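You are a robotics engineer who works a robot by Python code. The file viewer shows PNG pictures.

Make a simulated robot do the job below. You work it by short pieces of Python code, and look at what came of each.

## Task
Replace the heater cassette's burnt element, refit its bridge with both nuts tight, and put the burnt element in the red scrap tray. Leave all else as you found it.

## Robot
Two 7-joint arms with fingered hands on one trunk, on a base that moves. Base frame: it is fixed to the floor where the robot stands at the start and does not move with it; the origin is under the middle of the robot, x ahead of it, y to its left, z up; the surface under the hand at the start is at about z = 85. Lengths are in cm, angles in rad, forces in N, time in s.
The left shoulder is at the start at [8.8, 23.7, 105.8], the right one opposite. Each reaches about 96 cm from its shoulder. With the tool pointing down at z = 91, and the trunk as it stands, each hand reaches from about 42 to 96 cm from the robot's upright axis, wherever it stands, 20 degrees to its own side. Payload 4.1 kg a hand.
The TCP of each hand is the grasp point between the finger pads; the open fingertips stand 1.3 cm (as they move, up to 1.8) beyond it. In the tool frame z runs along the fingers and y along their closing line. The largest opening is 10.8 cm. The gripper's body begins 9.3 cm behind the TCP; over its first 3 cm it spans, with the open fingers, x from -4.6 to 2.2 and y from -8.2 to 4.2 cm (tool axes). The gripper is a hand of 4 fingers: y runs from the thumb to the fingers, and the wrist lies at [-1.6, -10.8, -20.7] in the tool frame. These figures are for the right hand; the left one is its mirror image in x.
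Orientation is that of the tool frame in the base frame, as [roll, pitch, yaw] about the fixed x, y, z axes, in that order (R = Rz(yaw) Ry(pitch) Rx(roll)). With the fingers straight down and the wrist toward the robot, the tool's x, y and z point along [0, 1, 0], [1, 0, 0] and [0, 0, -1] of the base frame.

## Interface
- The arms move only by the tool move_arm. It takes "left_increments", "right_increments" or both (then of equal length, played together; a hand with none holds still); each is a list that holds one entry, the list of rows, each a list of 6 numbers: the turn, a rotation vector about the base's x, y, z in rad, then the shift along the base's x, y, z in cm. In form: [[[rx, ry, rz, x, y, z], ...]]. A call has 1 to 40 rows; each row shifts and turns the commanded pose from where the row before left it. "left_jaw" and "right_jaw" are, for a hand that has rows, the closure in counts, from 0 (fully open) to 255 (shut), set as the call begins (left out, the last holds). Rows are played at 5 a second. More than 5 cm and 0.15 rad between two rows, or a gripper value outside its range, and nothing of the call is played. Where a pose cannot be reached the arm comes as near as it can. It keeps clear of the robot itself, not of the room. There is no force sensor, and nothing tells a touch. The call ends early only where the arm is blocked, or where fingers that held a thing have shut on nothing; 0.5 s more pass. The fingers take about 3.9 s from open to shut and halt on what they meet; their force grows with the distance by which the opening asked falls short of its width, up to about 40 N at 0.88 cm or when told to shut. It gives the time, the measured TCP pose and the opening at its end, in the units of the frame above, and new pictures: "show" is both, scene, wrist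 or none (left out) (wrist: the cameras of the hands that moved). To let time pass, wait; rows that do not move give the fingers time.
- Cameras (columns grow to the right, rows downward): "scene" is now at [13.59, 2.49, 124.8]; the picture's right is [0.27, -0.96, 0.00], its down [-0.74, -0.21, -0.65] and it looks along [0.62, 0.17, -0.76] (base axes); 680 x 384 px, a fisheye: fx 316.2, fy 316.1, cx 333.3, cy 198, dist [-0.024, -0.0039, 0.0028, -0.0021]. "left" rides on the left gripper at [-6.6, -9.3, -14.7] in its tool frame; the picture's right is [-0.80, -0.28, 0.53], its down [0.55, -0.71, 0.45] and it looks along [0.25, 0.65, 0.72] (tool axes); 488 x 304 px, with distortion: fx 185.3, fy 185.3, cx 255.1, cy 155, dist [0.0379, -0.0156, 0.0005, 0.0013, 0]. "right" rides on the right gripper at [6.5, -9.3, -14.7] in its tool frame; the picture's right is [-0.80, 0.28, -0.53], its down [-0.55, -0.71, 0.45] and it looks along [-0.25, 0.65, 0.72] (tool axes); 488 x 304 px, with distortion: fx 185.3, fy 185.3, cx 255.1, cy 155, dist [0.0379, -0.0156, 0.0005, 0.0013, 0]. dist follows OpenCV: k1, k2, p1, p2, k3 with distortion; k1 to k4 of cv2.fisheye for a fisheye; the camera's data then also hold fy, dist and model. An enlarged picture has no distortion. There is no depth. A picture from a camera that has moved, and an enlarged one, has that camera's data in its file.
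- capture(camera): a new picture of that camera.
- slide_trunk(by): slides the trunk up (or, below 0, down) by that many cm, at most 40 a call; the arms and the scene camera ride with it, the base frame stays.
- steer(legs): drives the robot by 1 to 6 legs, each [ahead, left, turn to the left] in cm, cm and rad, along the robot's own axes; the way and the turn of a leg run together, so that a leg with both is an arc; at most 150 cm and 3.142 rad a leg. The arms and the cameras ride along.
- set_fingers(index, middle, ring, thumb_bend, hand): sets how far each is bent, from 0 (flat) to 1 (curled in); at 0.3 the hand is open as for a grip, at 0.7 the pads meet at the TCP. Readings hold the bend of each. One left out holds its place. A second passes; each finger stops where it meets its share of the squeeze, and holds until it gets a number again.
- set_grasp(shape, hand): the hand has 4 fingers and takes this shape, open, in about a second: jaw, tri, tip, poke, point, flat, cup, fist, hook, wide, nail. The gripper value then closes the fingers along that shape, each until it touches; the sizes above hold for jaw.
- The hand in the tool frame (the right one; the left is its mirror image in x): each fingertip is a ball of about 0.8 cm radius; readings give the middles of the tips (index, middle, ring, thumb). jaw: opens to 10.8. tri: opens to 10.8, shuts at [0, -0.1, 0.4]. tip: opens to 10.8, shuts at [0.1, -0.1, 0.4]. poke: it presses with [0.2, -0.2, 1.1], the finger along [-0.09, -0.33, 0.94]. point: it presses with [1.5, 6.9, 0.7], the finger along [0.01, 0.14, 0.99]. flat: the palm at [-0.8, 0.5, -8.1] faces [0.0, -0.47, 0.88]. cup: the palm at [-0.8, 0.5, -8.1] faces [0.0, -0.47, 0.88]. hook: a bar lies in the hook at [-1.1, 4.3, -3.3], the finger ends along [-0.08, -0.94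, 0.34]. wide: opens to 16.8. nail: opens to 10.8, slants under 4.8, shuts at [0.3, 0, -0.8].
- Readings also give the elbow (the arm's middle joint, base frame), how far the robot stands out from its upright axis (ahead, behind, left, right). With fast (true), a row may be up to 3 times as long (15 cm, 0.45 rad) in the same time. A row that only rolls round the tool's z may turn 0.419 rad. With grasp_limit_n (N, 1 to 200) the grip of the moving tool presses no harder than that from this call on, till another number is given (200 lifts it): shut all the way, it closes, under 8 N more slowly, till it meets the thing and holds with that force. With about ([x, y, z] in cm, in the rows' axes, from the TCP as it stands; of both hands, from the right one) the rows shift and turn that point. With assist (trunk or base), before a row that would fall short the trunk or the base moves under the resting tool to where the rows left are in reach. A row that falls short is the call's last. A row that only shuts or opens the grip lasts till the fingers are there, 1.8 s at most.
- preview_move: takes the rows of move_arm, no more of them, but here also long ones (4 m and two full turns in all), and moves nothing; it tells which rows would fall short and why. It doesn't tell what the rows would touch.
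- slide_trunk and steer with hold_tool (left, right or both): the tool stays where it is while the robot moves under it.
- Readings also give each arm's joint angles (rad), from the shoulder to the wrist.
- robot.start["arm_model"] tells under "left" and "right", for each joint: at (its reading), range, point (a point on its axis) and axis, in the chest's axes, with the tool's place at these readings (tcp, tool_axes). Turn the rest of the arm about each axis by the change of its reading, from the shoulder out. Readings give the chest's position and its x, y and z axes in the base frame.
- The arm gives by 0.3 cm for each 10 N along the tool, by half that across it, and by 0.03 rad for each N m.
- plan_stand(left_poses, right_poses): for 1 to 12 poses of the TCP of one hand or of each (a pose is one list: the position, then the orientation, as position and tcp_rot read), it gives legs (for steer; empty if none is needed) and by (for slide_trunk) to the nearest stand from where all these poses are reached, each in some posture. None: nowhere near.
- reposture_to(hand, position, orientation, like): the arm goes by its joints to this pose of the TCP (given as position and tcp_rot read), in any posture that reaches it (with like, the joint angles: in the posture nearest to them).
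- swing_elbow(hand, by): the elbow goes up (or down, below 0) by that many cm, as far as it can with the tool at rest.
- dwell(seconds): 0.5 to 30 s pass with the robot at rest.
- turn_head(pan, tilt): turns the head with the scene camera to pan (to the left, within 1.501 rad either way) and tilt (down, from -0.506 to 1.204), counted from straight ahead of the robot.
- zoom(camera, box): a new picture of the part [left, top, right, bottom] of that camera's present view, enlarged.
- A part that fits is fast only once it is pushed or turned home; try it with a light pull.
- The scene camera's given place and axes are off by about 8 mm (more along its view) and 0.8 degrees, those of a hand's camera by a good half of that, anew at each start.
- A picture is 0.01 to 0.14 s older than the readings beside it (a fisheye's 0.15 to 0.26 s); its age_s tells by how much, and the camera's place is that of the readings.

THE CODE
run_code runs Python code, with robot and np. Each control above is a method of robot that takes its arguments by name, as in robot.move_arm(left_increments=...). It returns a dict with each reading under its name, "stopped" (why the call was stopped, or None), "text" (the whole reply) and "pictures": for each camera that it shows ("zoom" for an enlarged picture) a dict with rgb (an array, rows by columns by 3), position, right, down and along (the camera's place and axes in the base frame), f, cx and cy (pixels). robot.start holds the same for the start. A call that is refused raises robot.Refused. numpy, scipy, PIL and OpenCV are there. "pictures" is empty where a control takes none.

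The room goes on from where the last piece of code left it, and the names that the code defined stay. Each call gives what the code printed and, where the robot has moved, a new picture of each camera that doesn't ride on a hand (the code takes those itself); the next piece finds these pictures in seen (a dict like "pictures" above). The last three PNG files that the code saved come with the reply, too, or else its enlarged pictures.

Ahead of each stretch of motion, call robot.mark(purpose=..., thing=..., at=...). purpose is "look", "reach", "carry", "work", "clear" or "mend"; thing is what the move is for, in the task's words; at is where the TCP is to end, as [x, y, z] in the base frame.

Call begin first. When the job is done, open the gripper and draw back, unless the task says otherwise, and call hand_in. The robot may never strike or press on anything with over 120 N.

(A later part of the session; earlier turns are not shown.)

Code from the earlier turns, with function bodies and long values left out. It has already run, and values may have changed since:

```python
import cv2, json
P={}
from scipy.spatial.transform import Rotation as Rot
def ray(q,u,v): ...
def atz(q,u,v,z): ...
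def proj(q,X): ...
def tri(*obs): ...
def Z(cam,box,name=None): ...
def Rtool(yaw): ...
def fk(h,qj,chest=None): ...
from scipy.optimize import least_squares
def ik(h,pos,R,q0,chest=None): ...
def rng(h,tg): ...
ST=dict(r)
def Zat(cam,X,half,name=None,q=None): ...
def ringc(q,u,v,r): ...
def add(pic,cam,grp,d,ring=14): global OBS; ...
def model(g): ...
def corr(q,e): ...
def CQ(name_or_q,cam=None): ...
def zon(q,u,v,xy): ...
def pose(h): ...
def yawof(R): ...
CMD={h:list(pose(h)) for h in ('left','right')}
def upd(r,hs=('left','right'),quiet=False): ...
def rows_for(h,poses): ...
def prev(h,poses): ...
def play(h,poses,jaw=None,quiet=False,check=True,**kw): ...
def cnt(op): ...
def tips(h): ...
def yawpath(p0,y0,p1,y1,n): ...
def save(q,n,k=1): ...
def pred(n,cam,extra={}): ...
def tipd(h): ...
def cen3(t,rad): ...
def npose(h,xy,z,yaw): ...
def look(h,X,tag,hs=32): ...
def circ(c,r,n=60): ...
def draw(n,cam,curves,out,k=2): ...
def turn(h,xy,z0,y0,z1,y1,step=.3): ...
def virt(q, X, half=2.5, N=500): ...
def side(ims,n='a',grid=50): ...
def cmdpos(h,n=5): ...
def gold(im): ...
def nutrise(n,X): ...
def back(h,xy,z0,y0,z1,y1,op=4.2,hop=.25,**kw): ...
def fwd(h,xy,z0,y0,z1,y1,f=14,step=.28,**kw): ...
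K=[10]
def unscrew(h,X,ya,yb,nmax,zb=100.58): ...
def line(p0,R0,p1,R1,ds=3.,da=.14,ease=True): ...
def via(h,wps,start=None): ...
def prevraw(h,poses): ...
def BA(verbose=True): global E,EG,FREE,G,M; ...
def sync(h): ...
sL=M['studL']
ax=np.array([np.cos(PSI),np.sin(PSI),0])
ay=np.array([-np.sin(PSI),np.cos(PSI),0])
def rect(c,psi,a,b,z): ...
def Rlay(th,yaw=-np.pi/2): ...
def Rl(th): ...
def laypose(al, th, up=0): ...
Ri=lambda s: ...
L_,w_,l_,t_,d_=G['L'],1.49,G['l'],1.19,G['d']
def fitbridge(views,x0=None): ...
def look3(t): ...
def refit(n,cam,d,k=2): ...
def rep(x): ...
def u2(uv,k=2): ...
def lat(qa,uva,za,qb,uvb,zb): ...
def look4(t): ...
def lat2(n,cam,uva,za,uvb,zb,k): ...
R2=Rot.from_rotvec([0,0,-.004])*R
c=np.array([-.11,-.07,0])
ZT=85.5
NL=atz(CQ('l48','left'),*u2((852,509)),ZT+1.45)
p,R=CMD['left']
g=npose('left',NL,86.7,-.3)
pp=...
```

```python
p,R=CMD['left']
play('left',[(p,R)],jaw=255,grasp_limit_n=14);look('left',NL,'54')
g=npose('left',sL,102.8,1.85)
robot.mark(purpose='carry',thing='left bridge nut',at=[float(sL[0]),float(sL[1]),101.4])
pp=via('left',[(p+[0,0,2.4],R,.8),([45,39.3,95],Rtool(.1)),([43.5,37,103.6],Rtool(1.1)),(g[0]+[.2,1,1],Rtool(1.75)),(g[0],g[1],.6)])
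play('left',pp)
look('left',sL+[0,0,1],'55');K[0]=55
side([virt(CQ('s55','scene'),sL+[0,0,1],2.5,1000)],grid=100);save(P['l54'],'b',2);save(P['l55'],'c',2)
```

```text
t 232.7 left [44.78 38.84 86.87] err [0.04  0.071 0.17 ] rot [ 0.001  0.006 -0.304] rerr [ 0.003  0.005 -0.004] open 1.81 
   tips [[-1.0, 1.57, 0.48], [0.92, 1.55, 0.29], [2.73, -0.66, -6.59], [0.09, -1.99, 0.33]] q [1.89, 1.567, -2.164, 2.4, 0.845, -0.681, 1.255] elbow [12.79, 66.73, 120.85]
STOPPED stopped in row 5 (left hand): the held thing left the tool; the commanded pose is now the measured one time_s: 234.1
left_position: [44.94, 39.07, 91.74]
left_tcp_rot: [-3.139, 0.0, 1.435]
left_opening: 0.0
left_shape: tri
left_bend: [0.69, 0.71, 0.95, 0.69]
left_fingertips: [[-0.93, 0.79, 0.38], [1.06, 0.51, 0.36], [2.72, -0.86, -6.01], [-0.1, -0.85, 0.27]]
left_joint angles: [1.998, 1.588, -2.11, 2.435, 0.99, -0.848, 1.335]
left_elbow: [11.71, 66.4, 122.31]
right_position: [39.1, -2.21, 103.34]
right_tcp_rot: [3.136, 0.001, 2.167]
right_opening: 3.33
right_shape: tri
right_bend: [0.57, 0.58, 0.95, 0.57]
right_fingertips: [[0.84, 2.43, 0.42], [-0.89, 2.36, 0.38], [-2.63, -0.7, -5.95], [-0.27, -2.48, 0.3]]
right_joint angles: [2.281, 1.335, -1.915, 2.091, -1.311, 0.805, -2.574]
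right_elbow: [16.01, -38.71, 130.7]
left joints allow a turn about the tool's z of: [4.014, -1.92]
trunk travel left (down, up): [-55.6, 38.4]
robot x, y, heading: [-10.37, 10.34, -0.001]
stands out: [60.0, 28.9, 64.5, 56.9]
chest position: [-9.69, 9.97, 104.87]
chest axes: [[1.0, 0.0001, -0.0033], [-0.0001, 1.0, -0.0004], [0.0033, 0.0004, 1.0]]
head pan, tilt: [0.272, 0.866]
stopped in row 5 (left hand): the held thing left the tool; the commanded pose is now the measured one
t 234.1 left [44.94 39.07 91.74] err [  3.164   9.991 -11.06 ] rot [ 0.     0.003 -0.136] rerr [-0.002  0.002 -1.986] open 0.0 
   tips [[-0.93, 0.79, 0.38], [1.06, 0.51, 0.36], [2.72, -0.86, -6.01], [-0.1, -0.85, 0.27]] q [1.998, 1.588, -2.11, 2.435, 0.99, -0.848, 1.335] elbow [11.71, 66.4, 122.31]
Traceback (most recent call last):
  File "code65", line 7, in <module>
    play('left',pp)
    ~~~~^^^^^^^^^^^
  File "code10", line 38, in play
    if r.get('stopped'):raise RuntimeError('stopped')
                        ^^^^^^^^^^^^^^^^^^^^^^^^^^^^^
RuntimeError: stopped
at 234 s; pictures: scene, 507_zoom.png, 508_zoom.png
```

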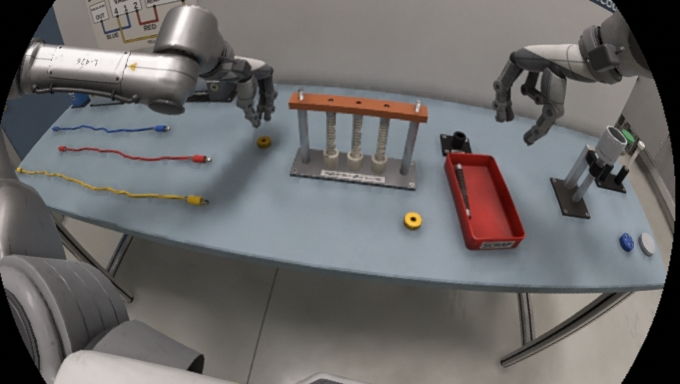

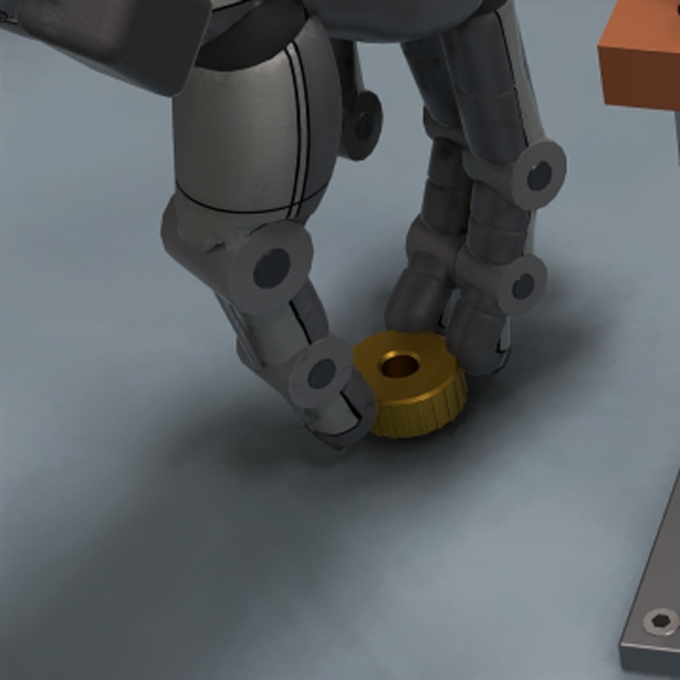

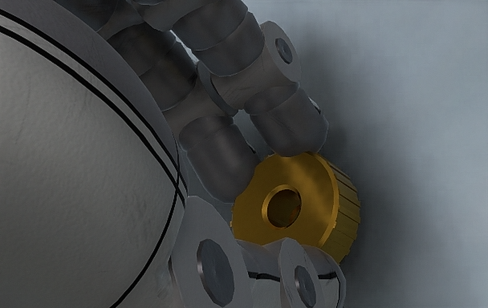

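```python
CMD['left']=list(pose('left'));sync('left')
print(tri((CQ('l54','left'),282,207),(CQ('s54','scene'),399,364)))
save(Zat('scene',NL,30,'s55'),'a');save(Z('left',[235,170,325,240],'l55'),'b',2)
side([P['l22']['rgb'],P['l29']['rgb'],P['l54']['rgb']],'c',0)
def nutfit(n,cam,X0,r=1.4,h=1.0,tilt=False):
    # silhouette fit of the knurled cylinder to the gold mask (occluded parts ignored)
    q=CQ(n,cam);im=cv2.resize(q['rgb'],None,fx=2,fy=2,interpolation=cv2.INTER_CUBIC)
    hsv=cv2.cvtColor(im,cv2.COLOR_RGB2HSV);m=((hsv[...,0]>=8)&(hsv[...,0]<=35)&(hsv[...,1]>110)&(hsv[...,2]>15)).astype(np.uint8)
    m=cv2.morphologyEx(m,cv2.MORPH_CLOSE,np.ones((5,5)))
    c=max(cv2.findContours(m,cv2.RETR_EXTERNAL,cv2.CHAIN_APPROX_NONE)[0],key=cv2.contourArea)[::4,0]
    c=(c+.5)/2-.5
    def f(x):
        pts=proj(q,np.r_[circ(x-[0,0,.06],r,90),circ(x-[0,0,h-.03],r,90)]).astype(np.float32);H=cv2.convexHull(pts)
        return np.array([cv2.pointPolygonTest(H,(float(a),float(b)),True) for a,b in c])
    s=least_squares(f,X0,loss='cauchy',f_scale=1.,diff_step=1e-4);return s.x,np.median(np.abs(s.fun))
print(nutfit('l53','left',NL))
```

```text
sync left [-0.02  -0.065 -0.105]
(array([44.849, 38.868, 86.564]), array([0.034, 0.034]))
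(array([44.803, 38.84 , 86.74 ]), 0.7333597956876462)
at 234 s; pictures: scene, a.png, b.png, c.png
```

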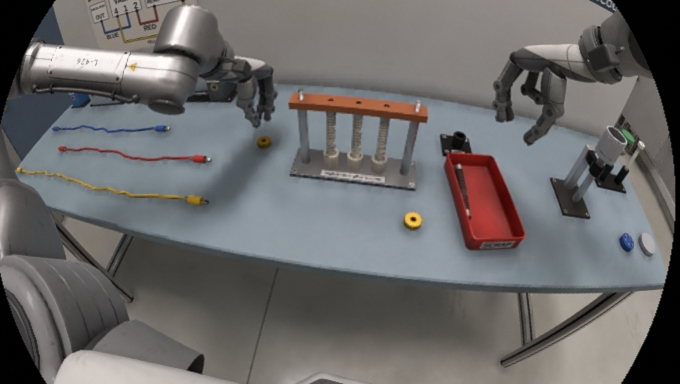

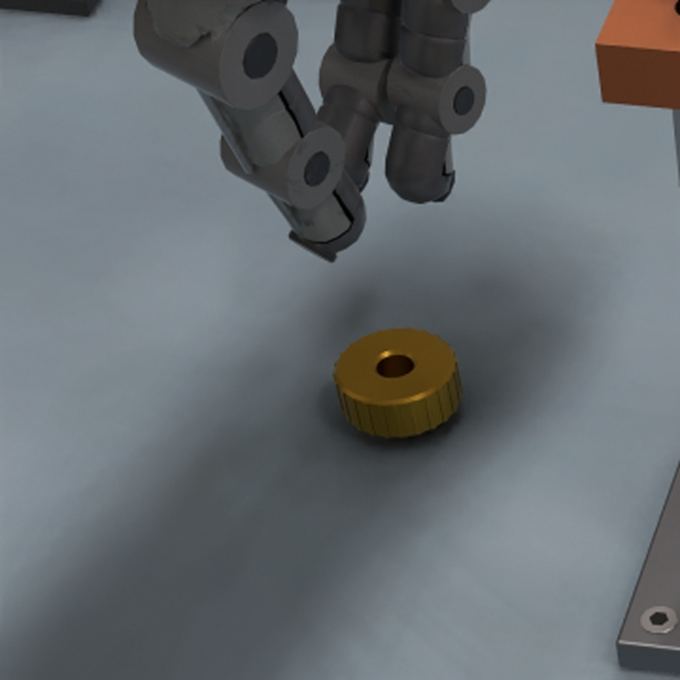

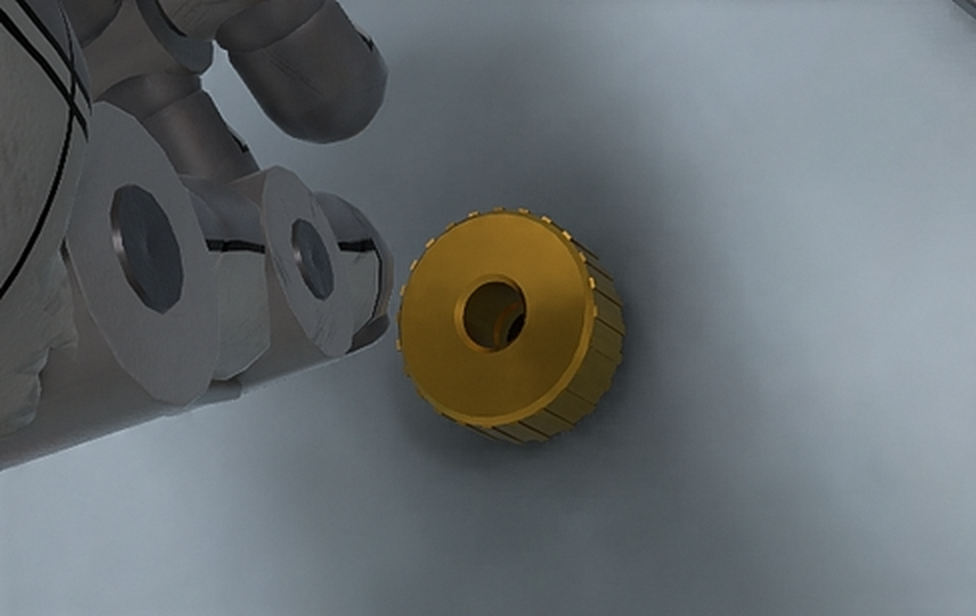

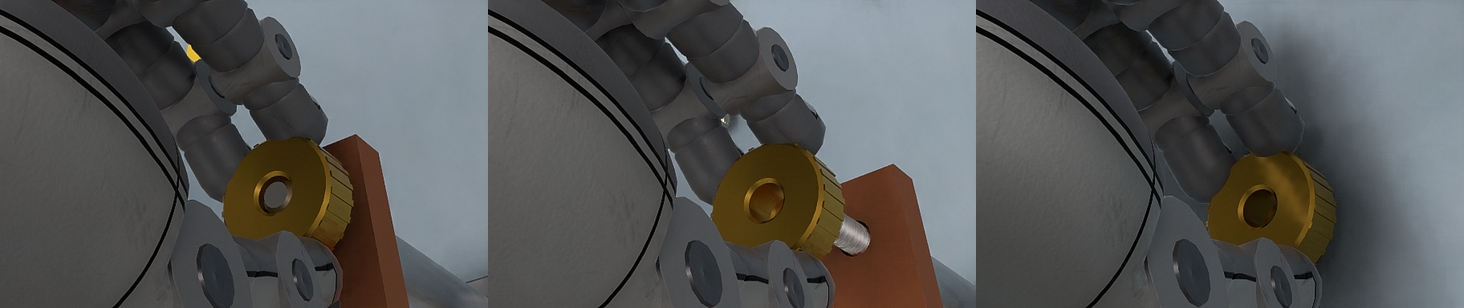

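```python
X,e=tri((CQ('l55','left'),*u2((490,313))),(CQ('s55','scene'),394.5,363.5));print(X,e,nutfit('l55','left',X));NL=X.copy();NL[2]=86.65
g=npose('left',NL,86.2,-.14);p,R=CMD['left']
robot.mark(purpose='mend',thing='left bridge nut',at=[float(x) for x in g[0]])
play('left',via('left',[(g[0]+[0,0,2.6],g[1],.35),(g[0],g[1],.6)]),jaw=cnt(4.3))
look('left',NL,'56');K[0]=56
def intool(h,X):p,R=pose(h);return R.inv().apply(X-p)
X,e=nutfit('l56','left',NL);print(X,e,intool('left',X))
side([virt(CQ('s56','scene'),NL,4)]);draw('l56','left',[circ(NL,1.35)],'b')
```

```text
[45.048 39.042 86.341] [0.029 0.029] (array([44.865, 38.976, 86.655]), 0.6359927511835434)
t 237.5 left [44.99 38.97 86.26] err [-0.044  0.027  0.06 ] rot [-0.001 -0.    -0.142] rerr [-0.001 -0.    -0.002] open 4.08 
   tips [[-0.93, 2.87, 0.48], [1.0, 2.88, 0.38], [2.72, -0.86, -6.01], [0.2, -2.92, 0.36]] q [1.826, 1.546, -2.112, 2.421, 0.759, -0.81, 1.466] elbow [13.73, 66.42, 120.03]
[44.74  38.899 86.64 ] 0.6765101027033178 [-0.106 -0.238 -0.38 ]
at 238 s; pictures: scene, a.png, b.png
```

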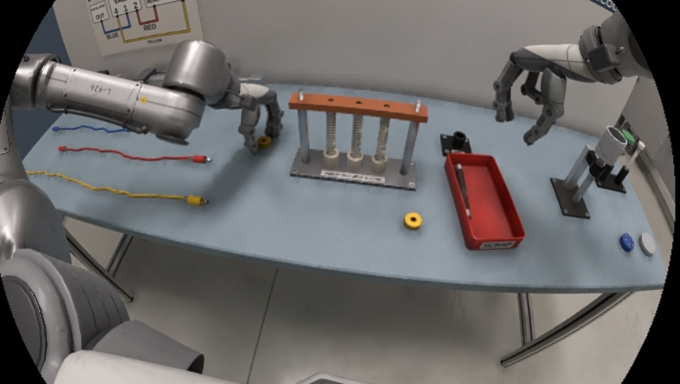

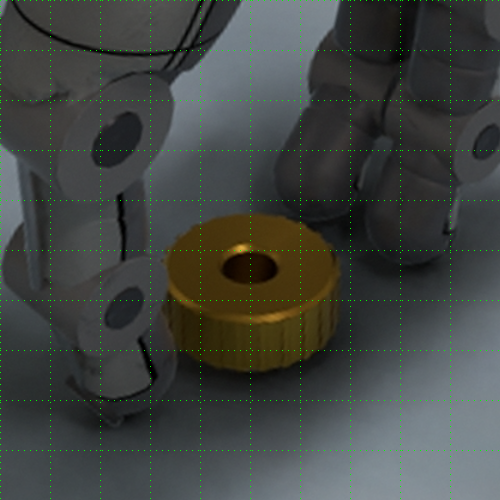

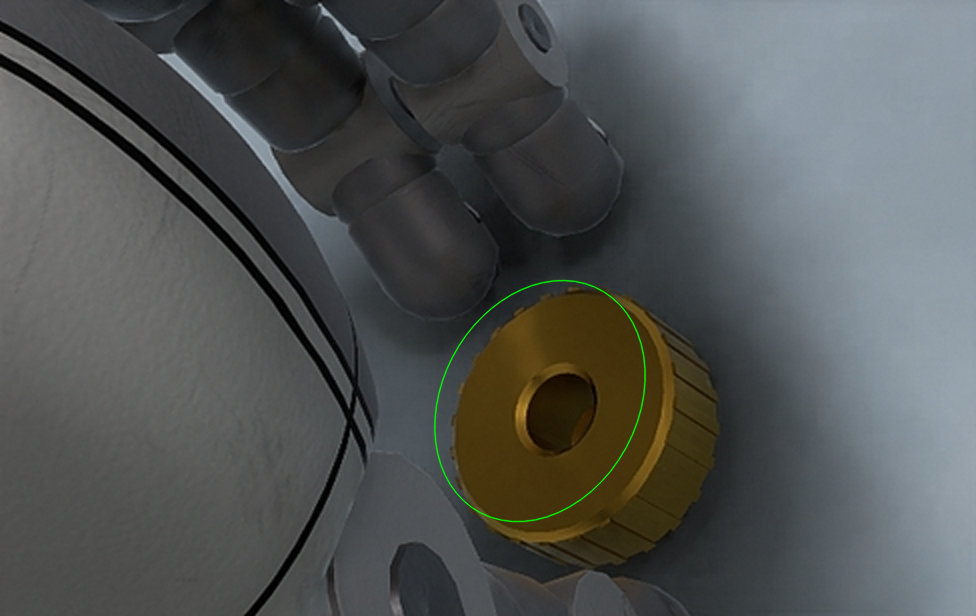

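```python
p,R=CMD['left'];p=p+[-.17,-.12,0]
play('left',[(p,R)]*6,jaw=255,grasp_limit_n=14);look('left',NL,'57');K[0]=57
side([P['l22']['rgb'],P['l29']['rgb'],P['l57']['rgb']],'c',0);save(P['s57'],'a');print(cen3(ST['left_fingertips'],0))
X,e=nutfit('l57','left',NL);print(X,e,intool('left',X))
```

```text
t 239.2 left [44.7  39.03 86.35] err [-0.164  0.207  0.15 ] rot [-0.001 -0.    -0.142] rerr [-0.001 -0.    -0.002] open 1.9 
   tips [[-0.98, 1.62, 0.48], [0.94, 1.56, 0.39], [2.62, -0.77, -6.39], [0.14, -1.86, 0.26]] q [1.827, 1.548, -2.11, 2.426, 0.759, -0.812, 1.468] elbow [13.58, 66.63, 120.17]
[-0.07  -0.007  1.865]
[44.753 38.807 86.764] 1.1493845092844588 [-0.213  0.084 -0.414]
at 239 s; pictures: scene, c.png, a.png
```

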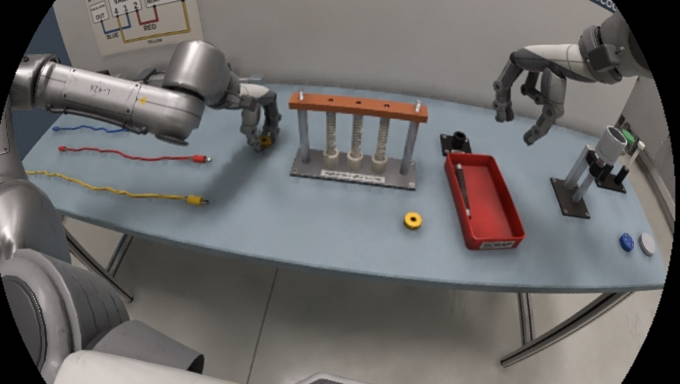

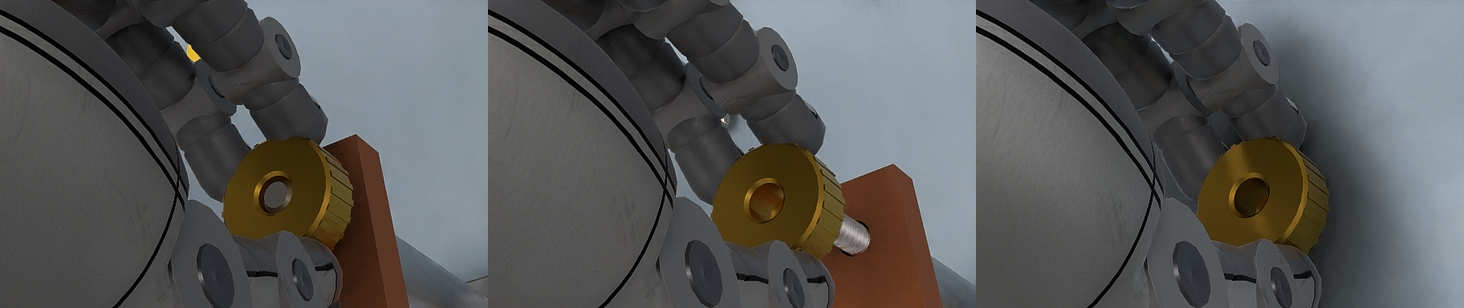

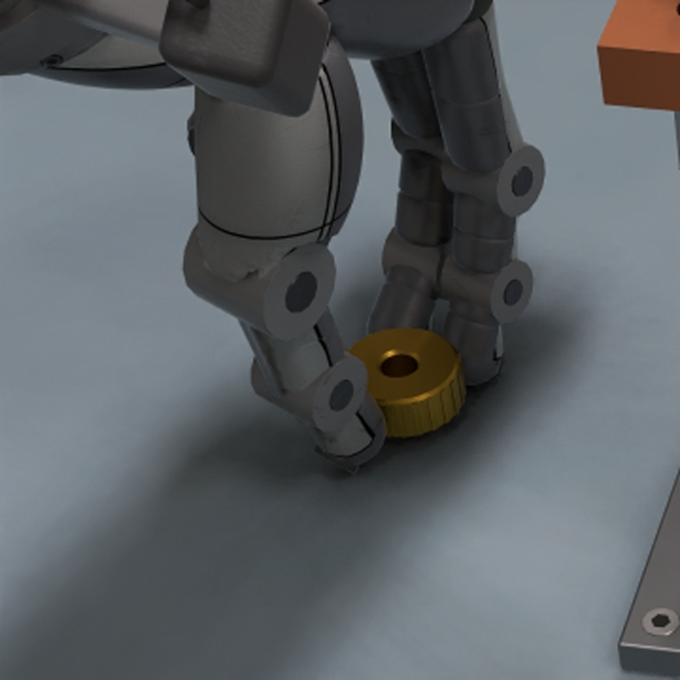

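```python
sync('left');p,R=CMD['left']
g=npose('left',sL,102.6,1.8)
robot.mark(purpose='carry',thing='left bridge nut',at=[float(sL[0]),float(sL[1]),101.3])
pp=via('left',[(p+[0,0,2.4],R,.8),([45,39.3,95],Rtool(.1)),([43.5,37,103.6],Rtool(1.1)),(g[0]+[.2,1,1],Rtool(1.7)),(g[0],g[1],.6)])
play('left',pp)
look('left',sL+[0,0,1],'58');K[0]=58
save(P['s58'],'a',2);save(P['l58'],'c',2);save(Zat('right',sL,24,'r58'),'b',2)
```

```text
sync left [-0.081 -0.008  0.061]
t 244.1 left [ 41.72  29.08 102.55] err [-0.057  0.006 -0.05 ] rot [ 0.006 -0.002  1.797] rerr [ 0.     0.006 -0.003] open 1.76 
   tips [[-0.98, 1.62, 0.48], [1.03, 1.51, 0.42], [2.67, -0.31, -7.11], [0.14, -2.01, 0.27]] q [2.442, 0.831, -2.087, 2.007, 2.253, -1.667, 2.958] elbow [21.86, 41.47, 137.9]
at 244 s; pictures: scene, a.png, c.png, b.png
```

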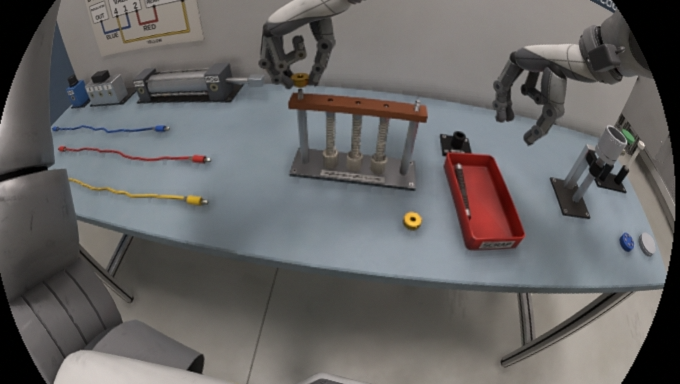

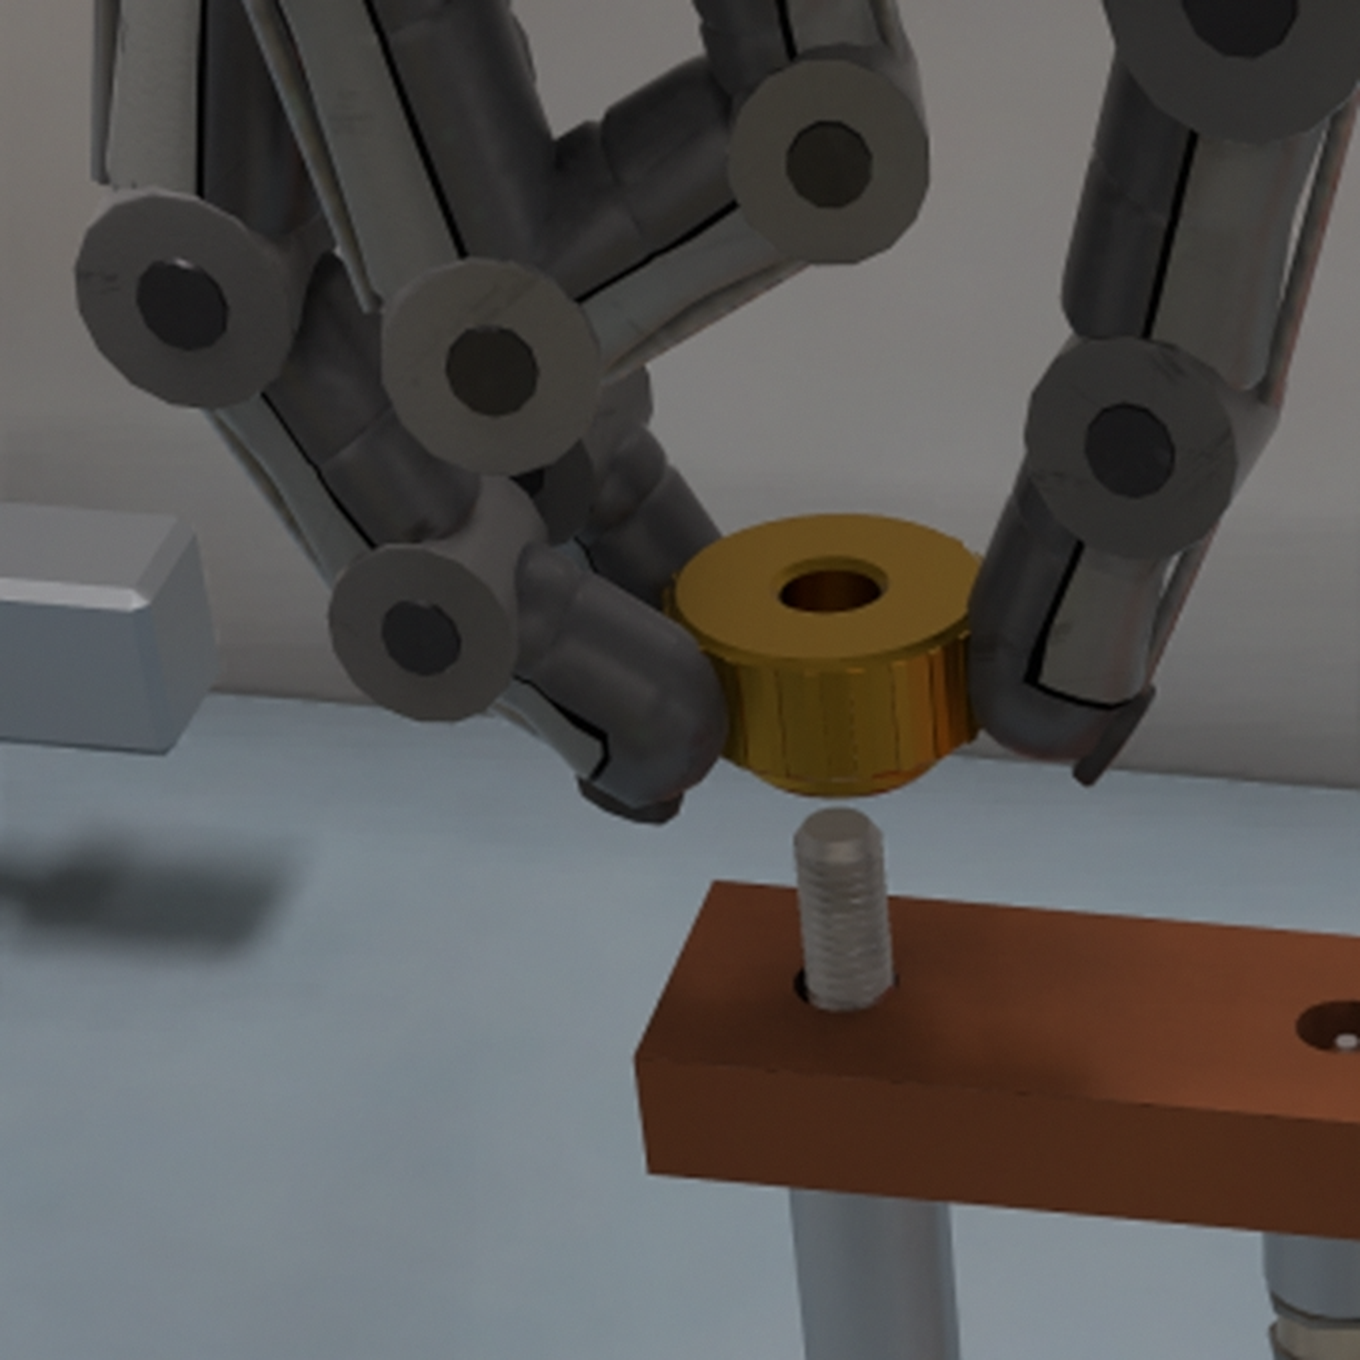

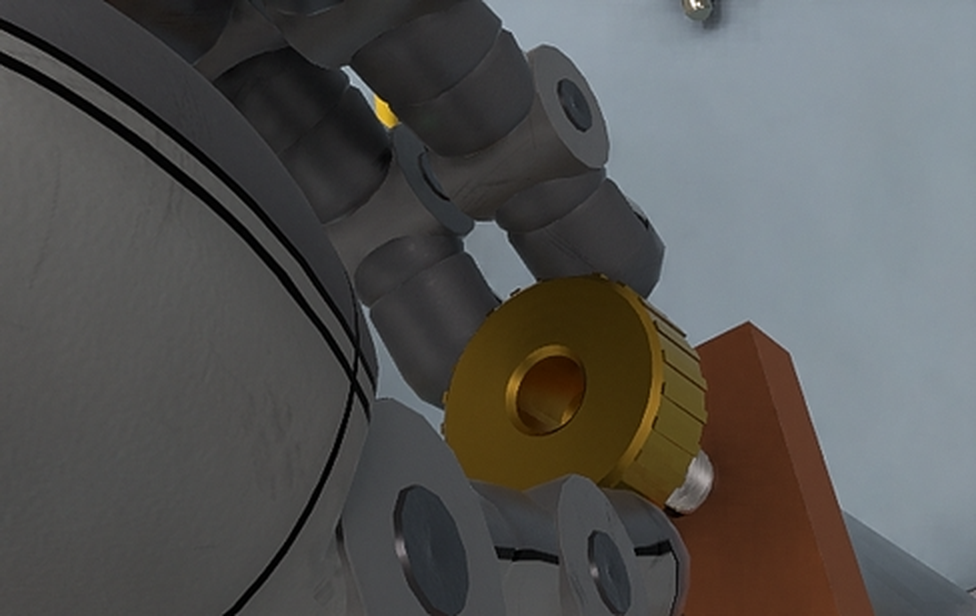

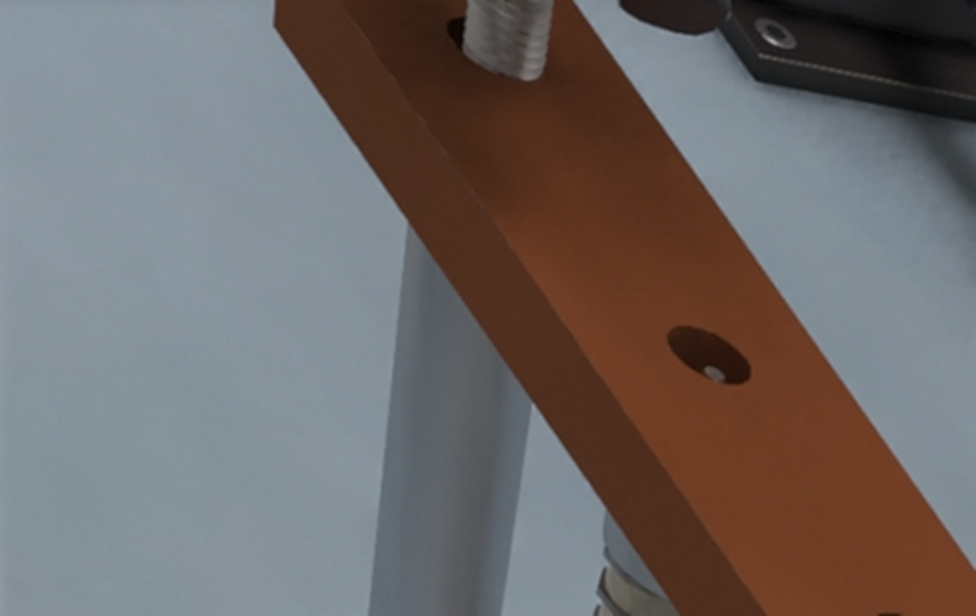

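```python
qs=CQ('s58','scene');ql=CQ('l58','left')
n_=tri((qs,*u2((829,585))),(ql,*u2((545,390))));c_=tri((qs,*u2((714,881))),(ql,*u2((749,321))))
print(n_,c_,M['bBL'])
st=c_[0]-ax*1.49-ay*(l_-L_)+[0.04,-0.02,1.46];print(st,proj(qs,st)*2,n_[0]-st)
st2=atz(qs,*u2((838,825)),c_[0][2]+1.46);print(n_[0]-st2)
draw('l58','left',[circ(n_[0],1.33),circ(st-[0,0,1.46],.4),circ(n_[0]-[0,0,1],1.4)],'b');draw('s58','scene',[circ(n_[0],1.33),circ(st,.3),circ(n_[0]-[0,0,1],1.4),circ(n_[0]-[0,0,1.4],.8)],'a')
```

```text
(array([ 41.812,  28.922, 103.065]), array([0.095, 0.095])) (array([42.824, 30.768, 99.462]), array([0.037, 0.037])) [42.972 30.8   99.463]
[ 41.559  28.998 100.922] [[839.51 834.92]] [ 0.253 -0.076  2.142]
[ 0.097 -0.151  2.142]
at 244 s; pictures: b.png, a.png
```

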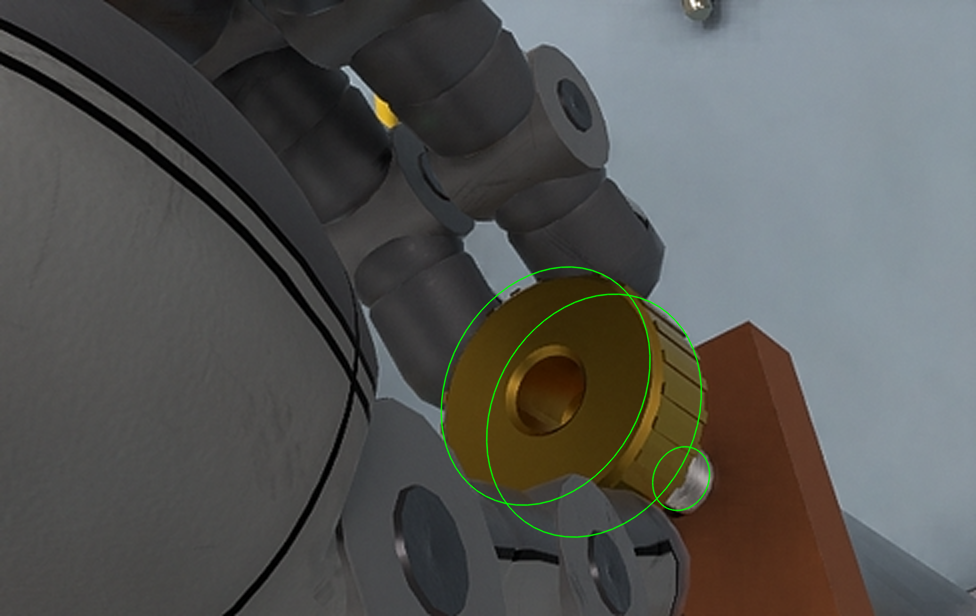

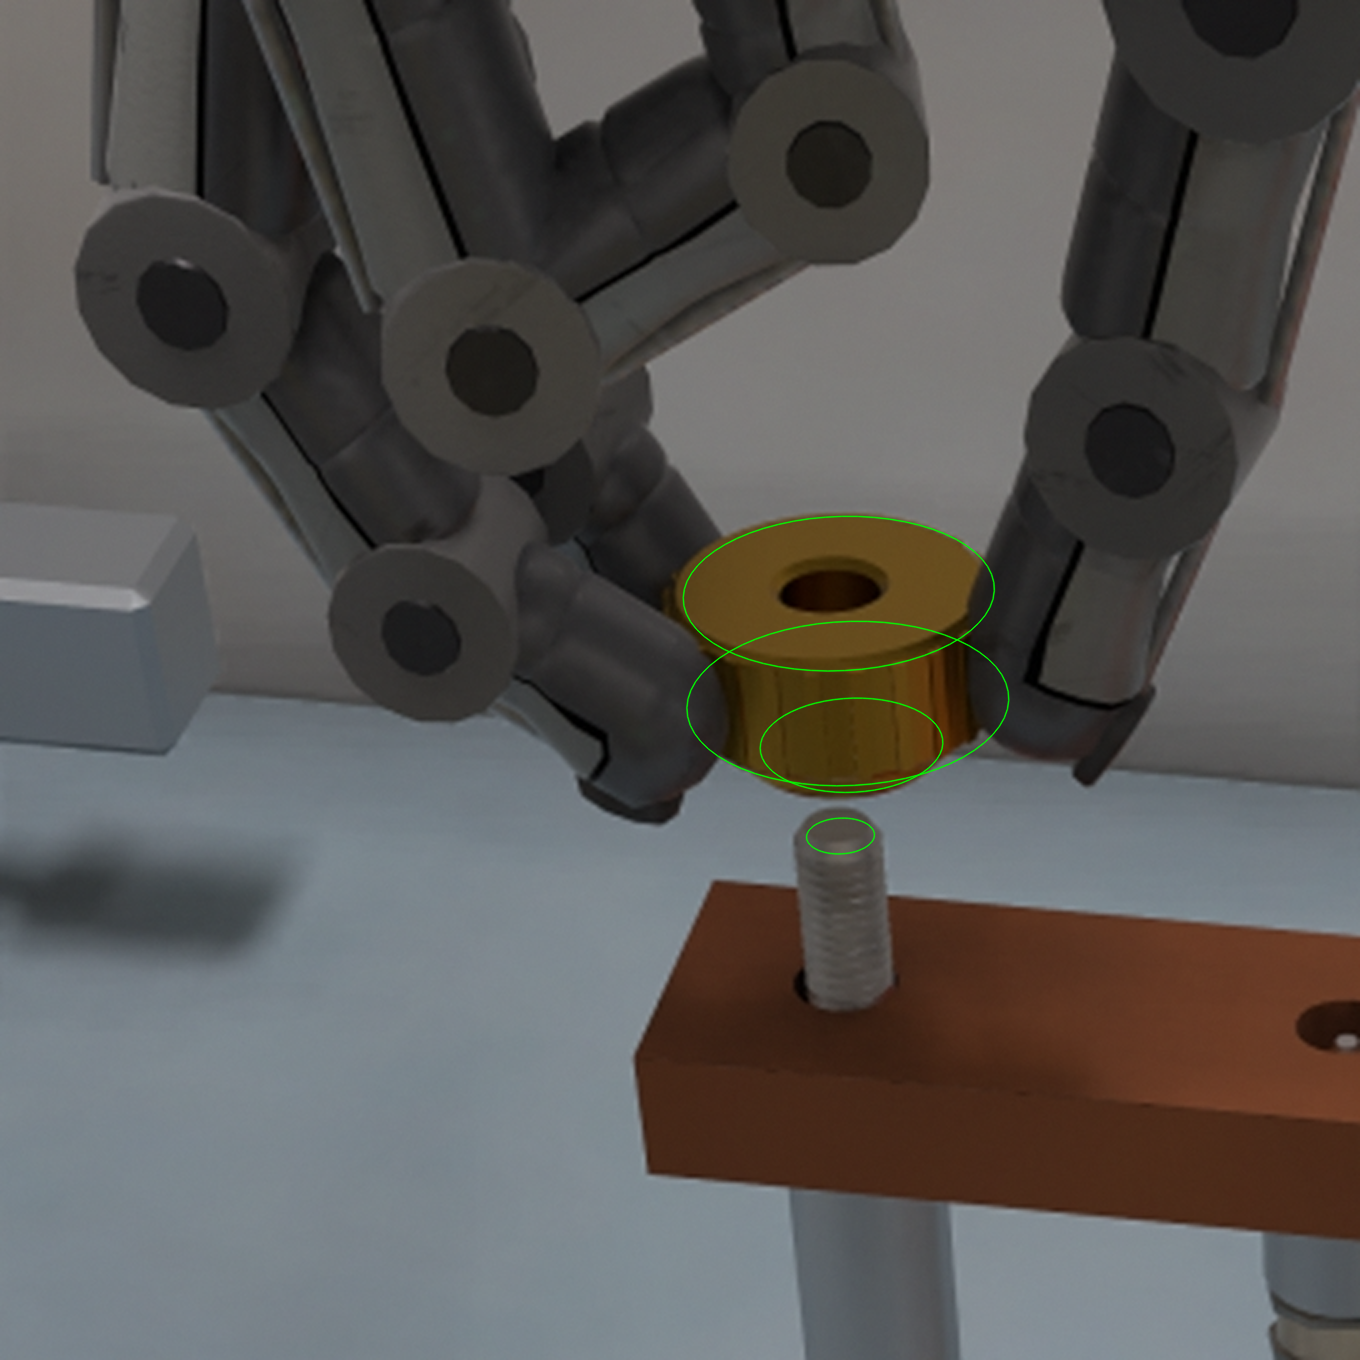

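```python
a=[lat2('s58','scene',(838,825),100.93,(829,585),103.0,2),lat2('l58','left',(685,481),99.46,(545,390),103.0,2)]
print(np.linalg.lstsq([x[0] for x in a],[x[1] for x in a],rcond=None)[0])
```

```text
s58 [-0.373  0.928] -0.099 0.29
l58 [-0.682 -0.731] -0.064 -0.202
[ 0.145 -0.048]
at 244 s; pictures: none, as the robot has not moved
```

```python
p,R=CMD['left'];c=np.array([-.1,.04,0])
play('left',via('left',[(p+c+[0,0,-.3],R),(p+c+[0,0,-1.45],R,.25)]))
look('left',sL,'59');K[0]=59;print(nutrise('s59',sL))
side([virt(CQ(n,'scene'),sL) for n in ('s26','s27','s59')]);side([P['l58']['rgb'],P['l59']['rgb']],'b',0)
```

```text
t 245.8 left [ 41.63  29.14 101.17] err [-0.047  0.026  0.02 ] rot [ 0.006 -0.002  1.797] rerr [ 0.     0.006 -0.003] open 1.75 
   tips [[-0.98, 1.62, 0.48], [1.03, 1.51, 0.42], [2.67, -0.31, -7.11], [0.13, -1.86, 0.35]] q [2.424, 0.826, -2.093, 2.03, 2.239, -1.639, 2.981] elbow [22.33, 41.49, 137.44]
0.698
at 246 s; pictures: scene, a.png, b.png
```

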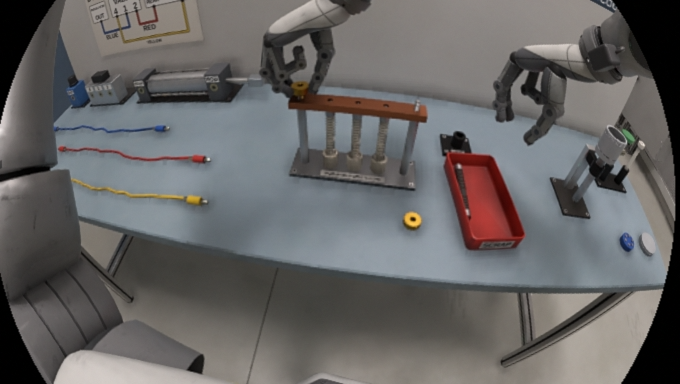

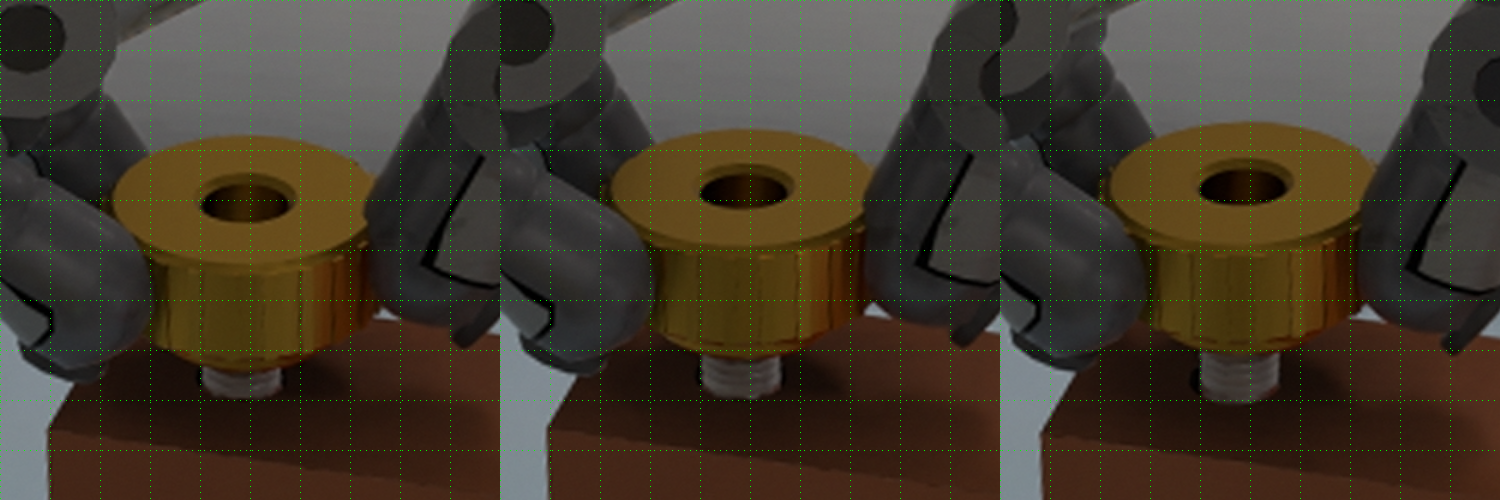

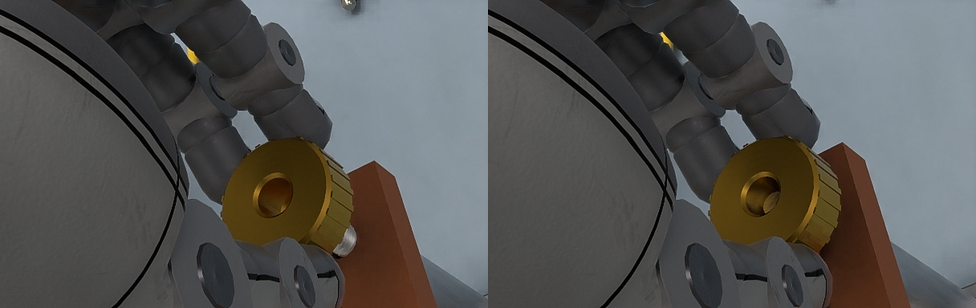

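```python
p,R=CMD['left']
robot.mark(purpose='work',thing='left bridge nut',at=[float(sL[0]),float(sL[1]),100.5])
AXL=sL+[-.03,0,0]
play('left',[(p+[0,0,-.2],R)]+turn('left',AXL,p[2]-.2,1.8,p[2]-.3,-3.4,.25))
look('left',sL,'60');K[0]=60;print(nutrise('s60',sL),cen3(ST['left_fingertips'],0))
side([virt(CQ(n,'scene'),sL) for n in ('s26','s59','s60')]);save(P['l60'],'b',2)
```

```text
t 250.9 left [ 41.65  29.05 100.92] err [-0.025 -0.098  0.07 ] rot [ 0.004 -0.004  2.877] rerr [-0.003  0.005 -0.006] open 1.61 
   tips [[-0.98, 1.62, 0.48], [0.93, 1.46, 0.32], [2.67, -0.31, -7.11], [0.12, -1.98, 0.27]] q [1.874, 0.981, -1.435, 1.723, 2.519, -1.983, -2.173] elbow [29.25, 50.92, 123.54]
0.388 [-0.162 -0.098  1.903]
at 251 s; pictures: scene, a.png, b.png
```

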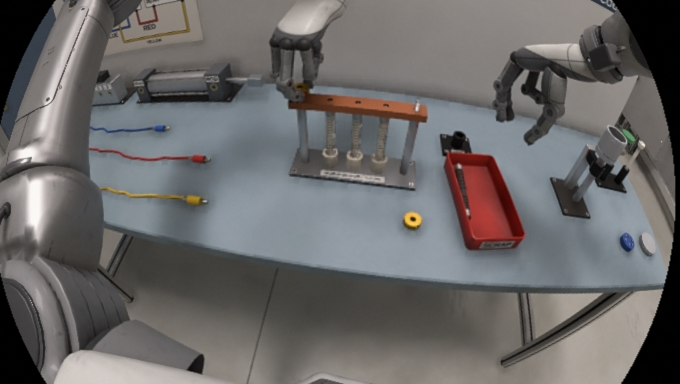

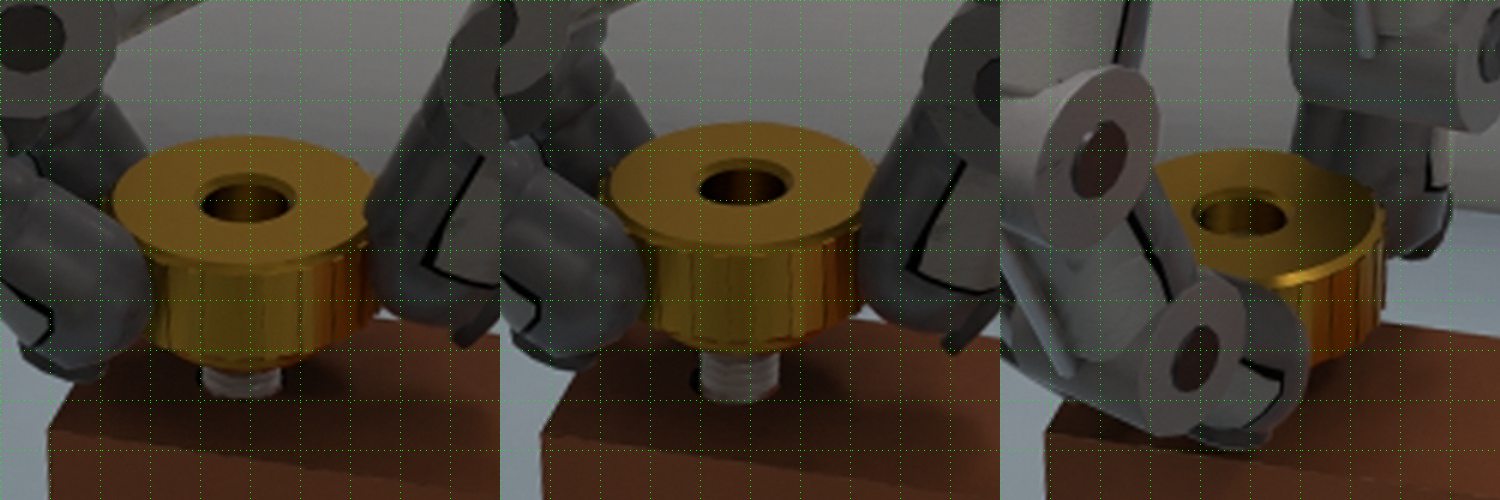

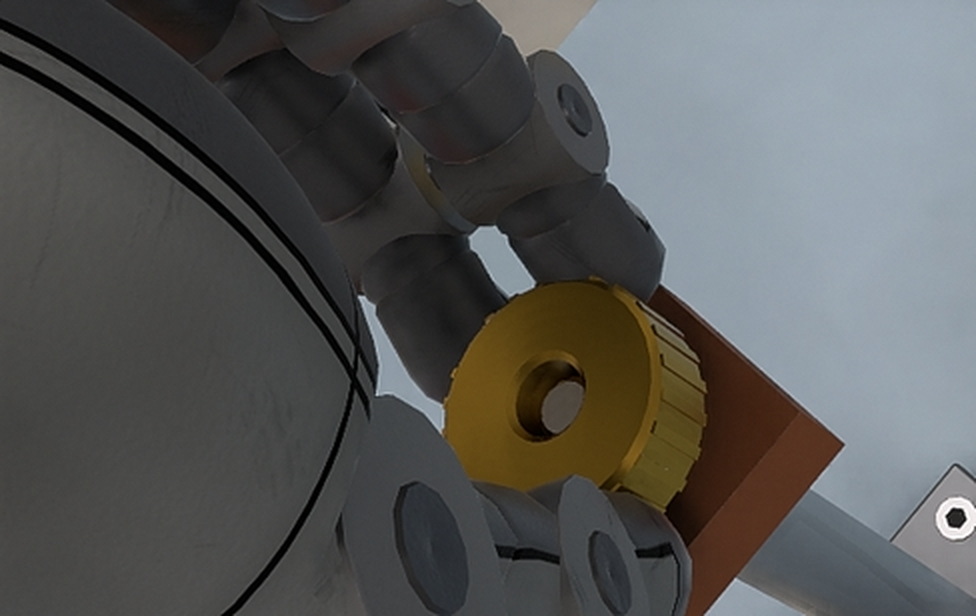

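```python
def screw(h,X,AX,ya,yb,z0,f=14,step=.28):
    dz=abs(yb-ya)/2/np.pi*.125;y0=YAW[h]
    back(h,AX,CMD[h][0][2],y0,z0,ya,quiet=True)
    K[0]+=1;t0=str(K[0]);look(h,X,t0)
    fwd(h,AX,z0,ya,z0-dz,yb,f=f,step=step,quiet=True);YAW[h]=yb
    K[0]+=1;t=str(K[0]);look(h,X,t)
    print(t,ST['time_s'],'rise',nutrise('s'+t0,X),nutrise('s'+t,X),'err',pose(h)[0]-CMD[h][0],(pose(h)[1]*CMD[h][1].inv()).as_rotvec(),cen3(ST[h+'_fingertips'],0),ST[h+'_fingertips'])
    return [t0,t]
YAW={'left':-3.4}
ts=screw('left',sL,AXL,1.85,-3.4,100.5+.41)
side([virt(CQ('s'+n,'scene'),sL) for n in ['25']+ts]);side([P['l'+n]['rgb'] for n in ['60']+ts],'b',0)
```

```text
62 261.9 rise 0.388 0.294 err [0.165 0.032 0.154] [-0.014  0.003  0.001] [0.015 0.126 1.906] [[-1.0, 1.74, 0.43], [0.98, 1.77, 0.41], [2.72, -0.39, -7.1], [0.01, -1.78, 0.3]]
at 262 s; pictures: scene, a.png, b.png
```

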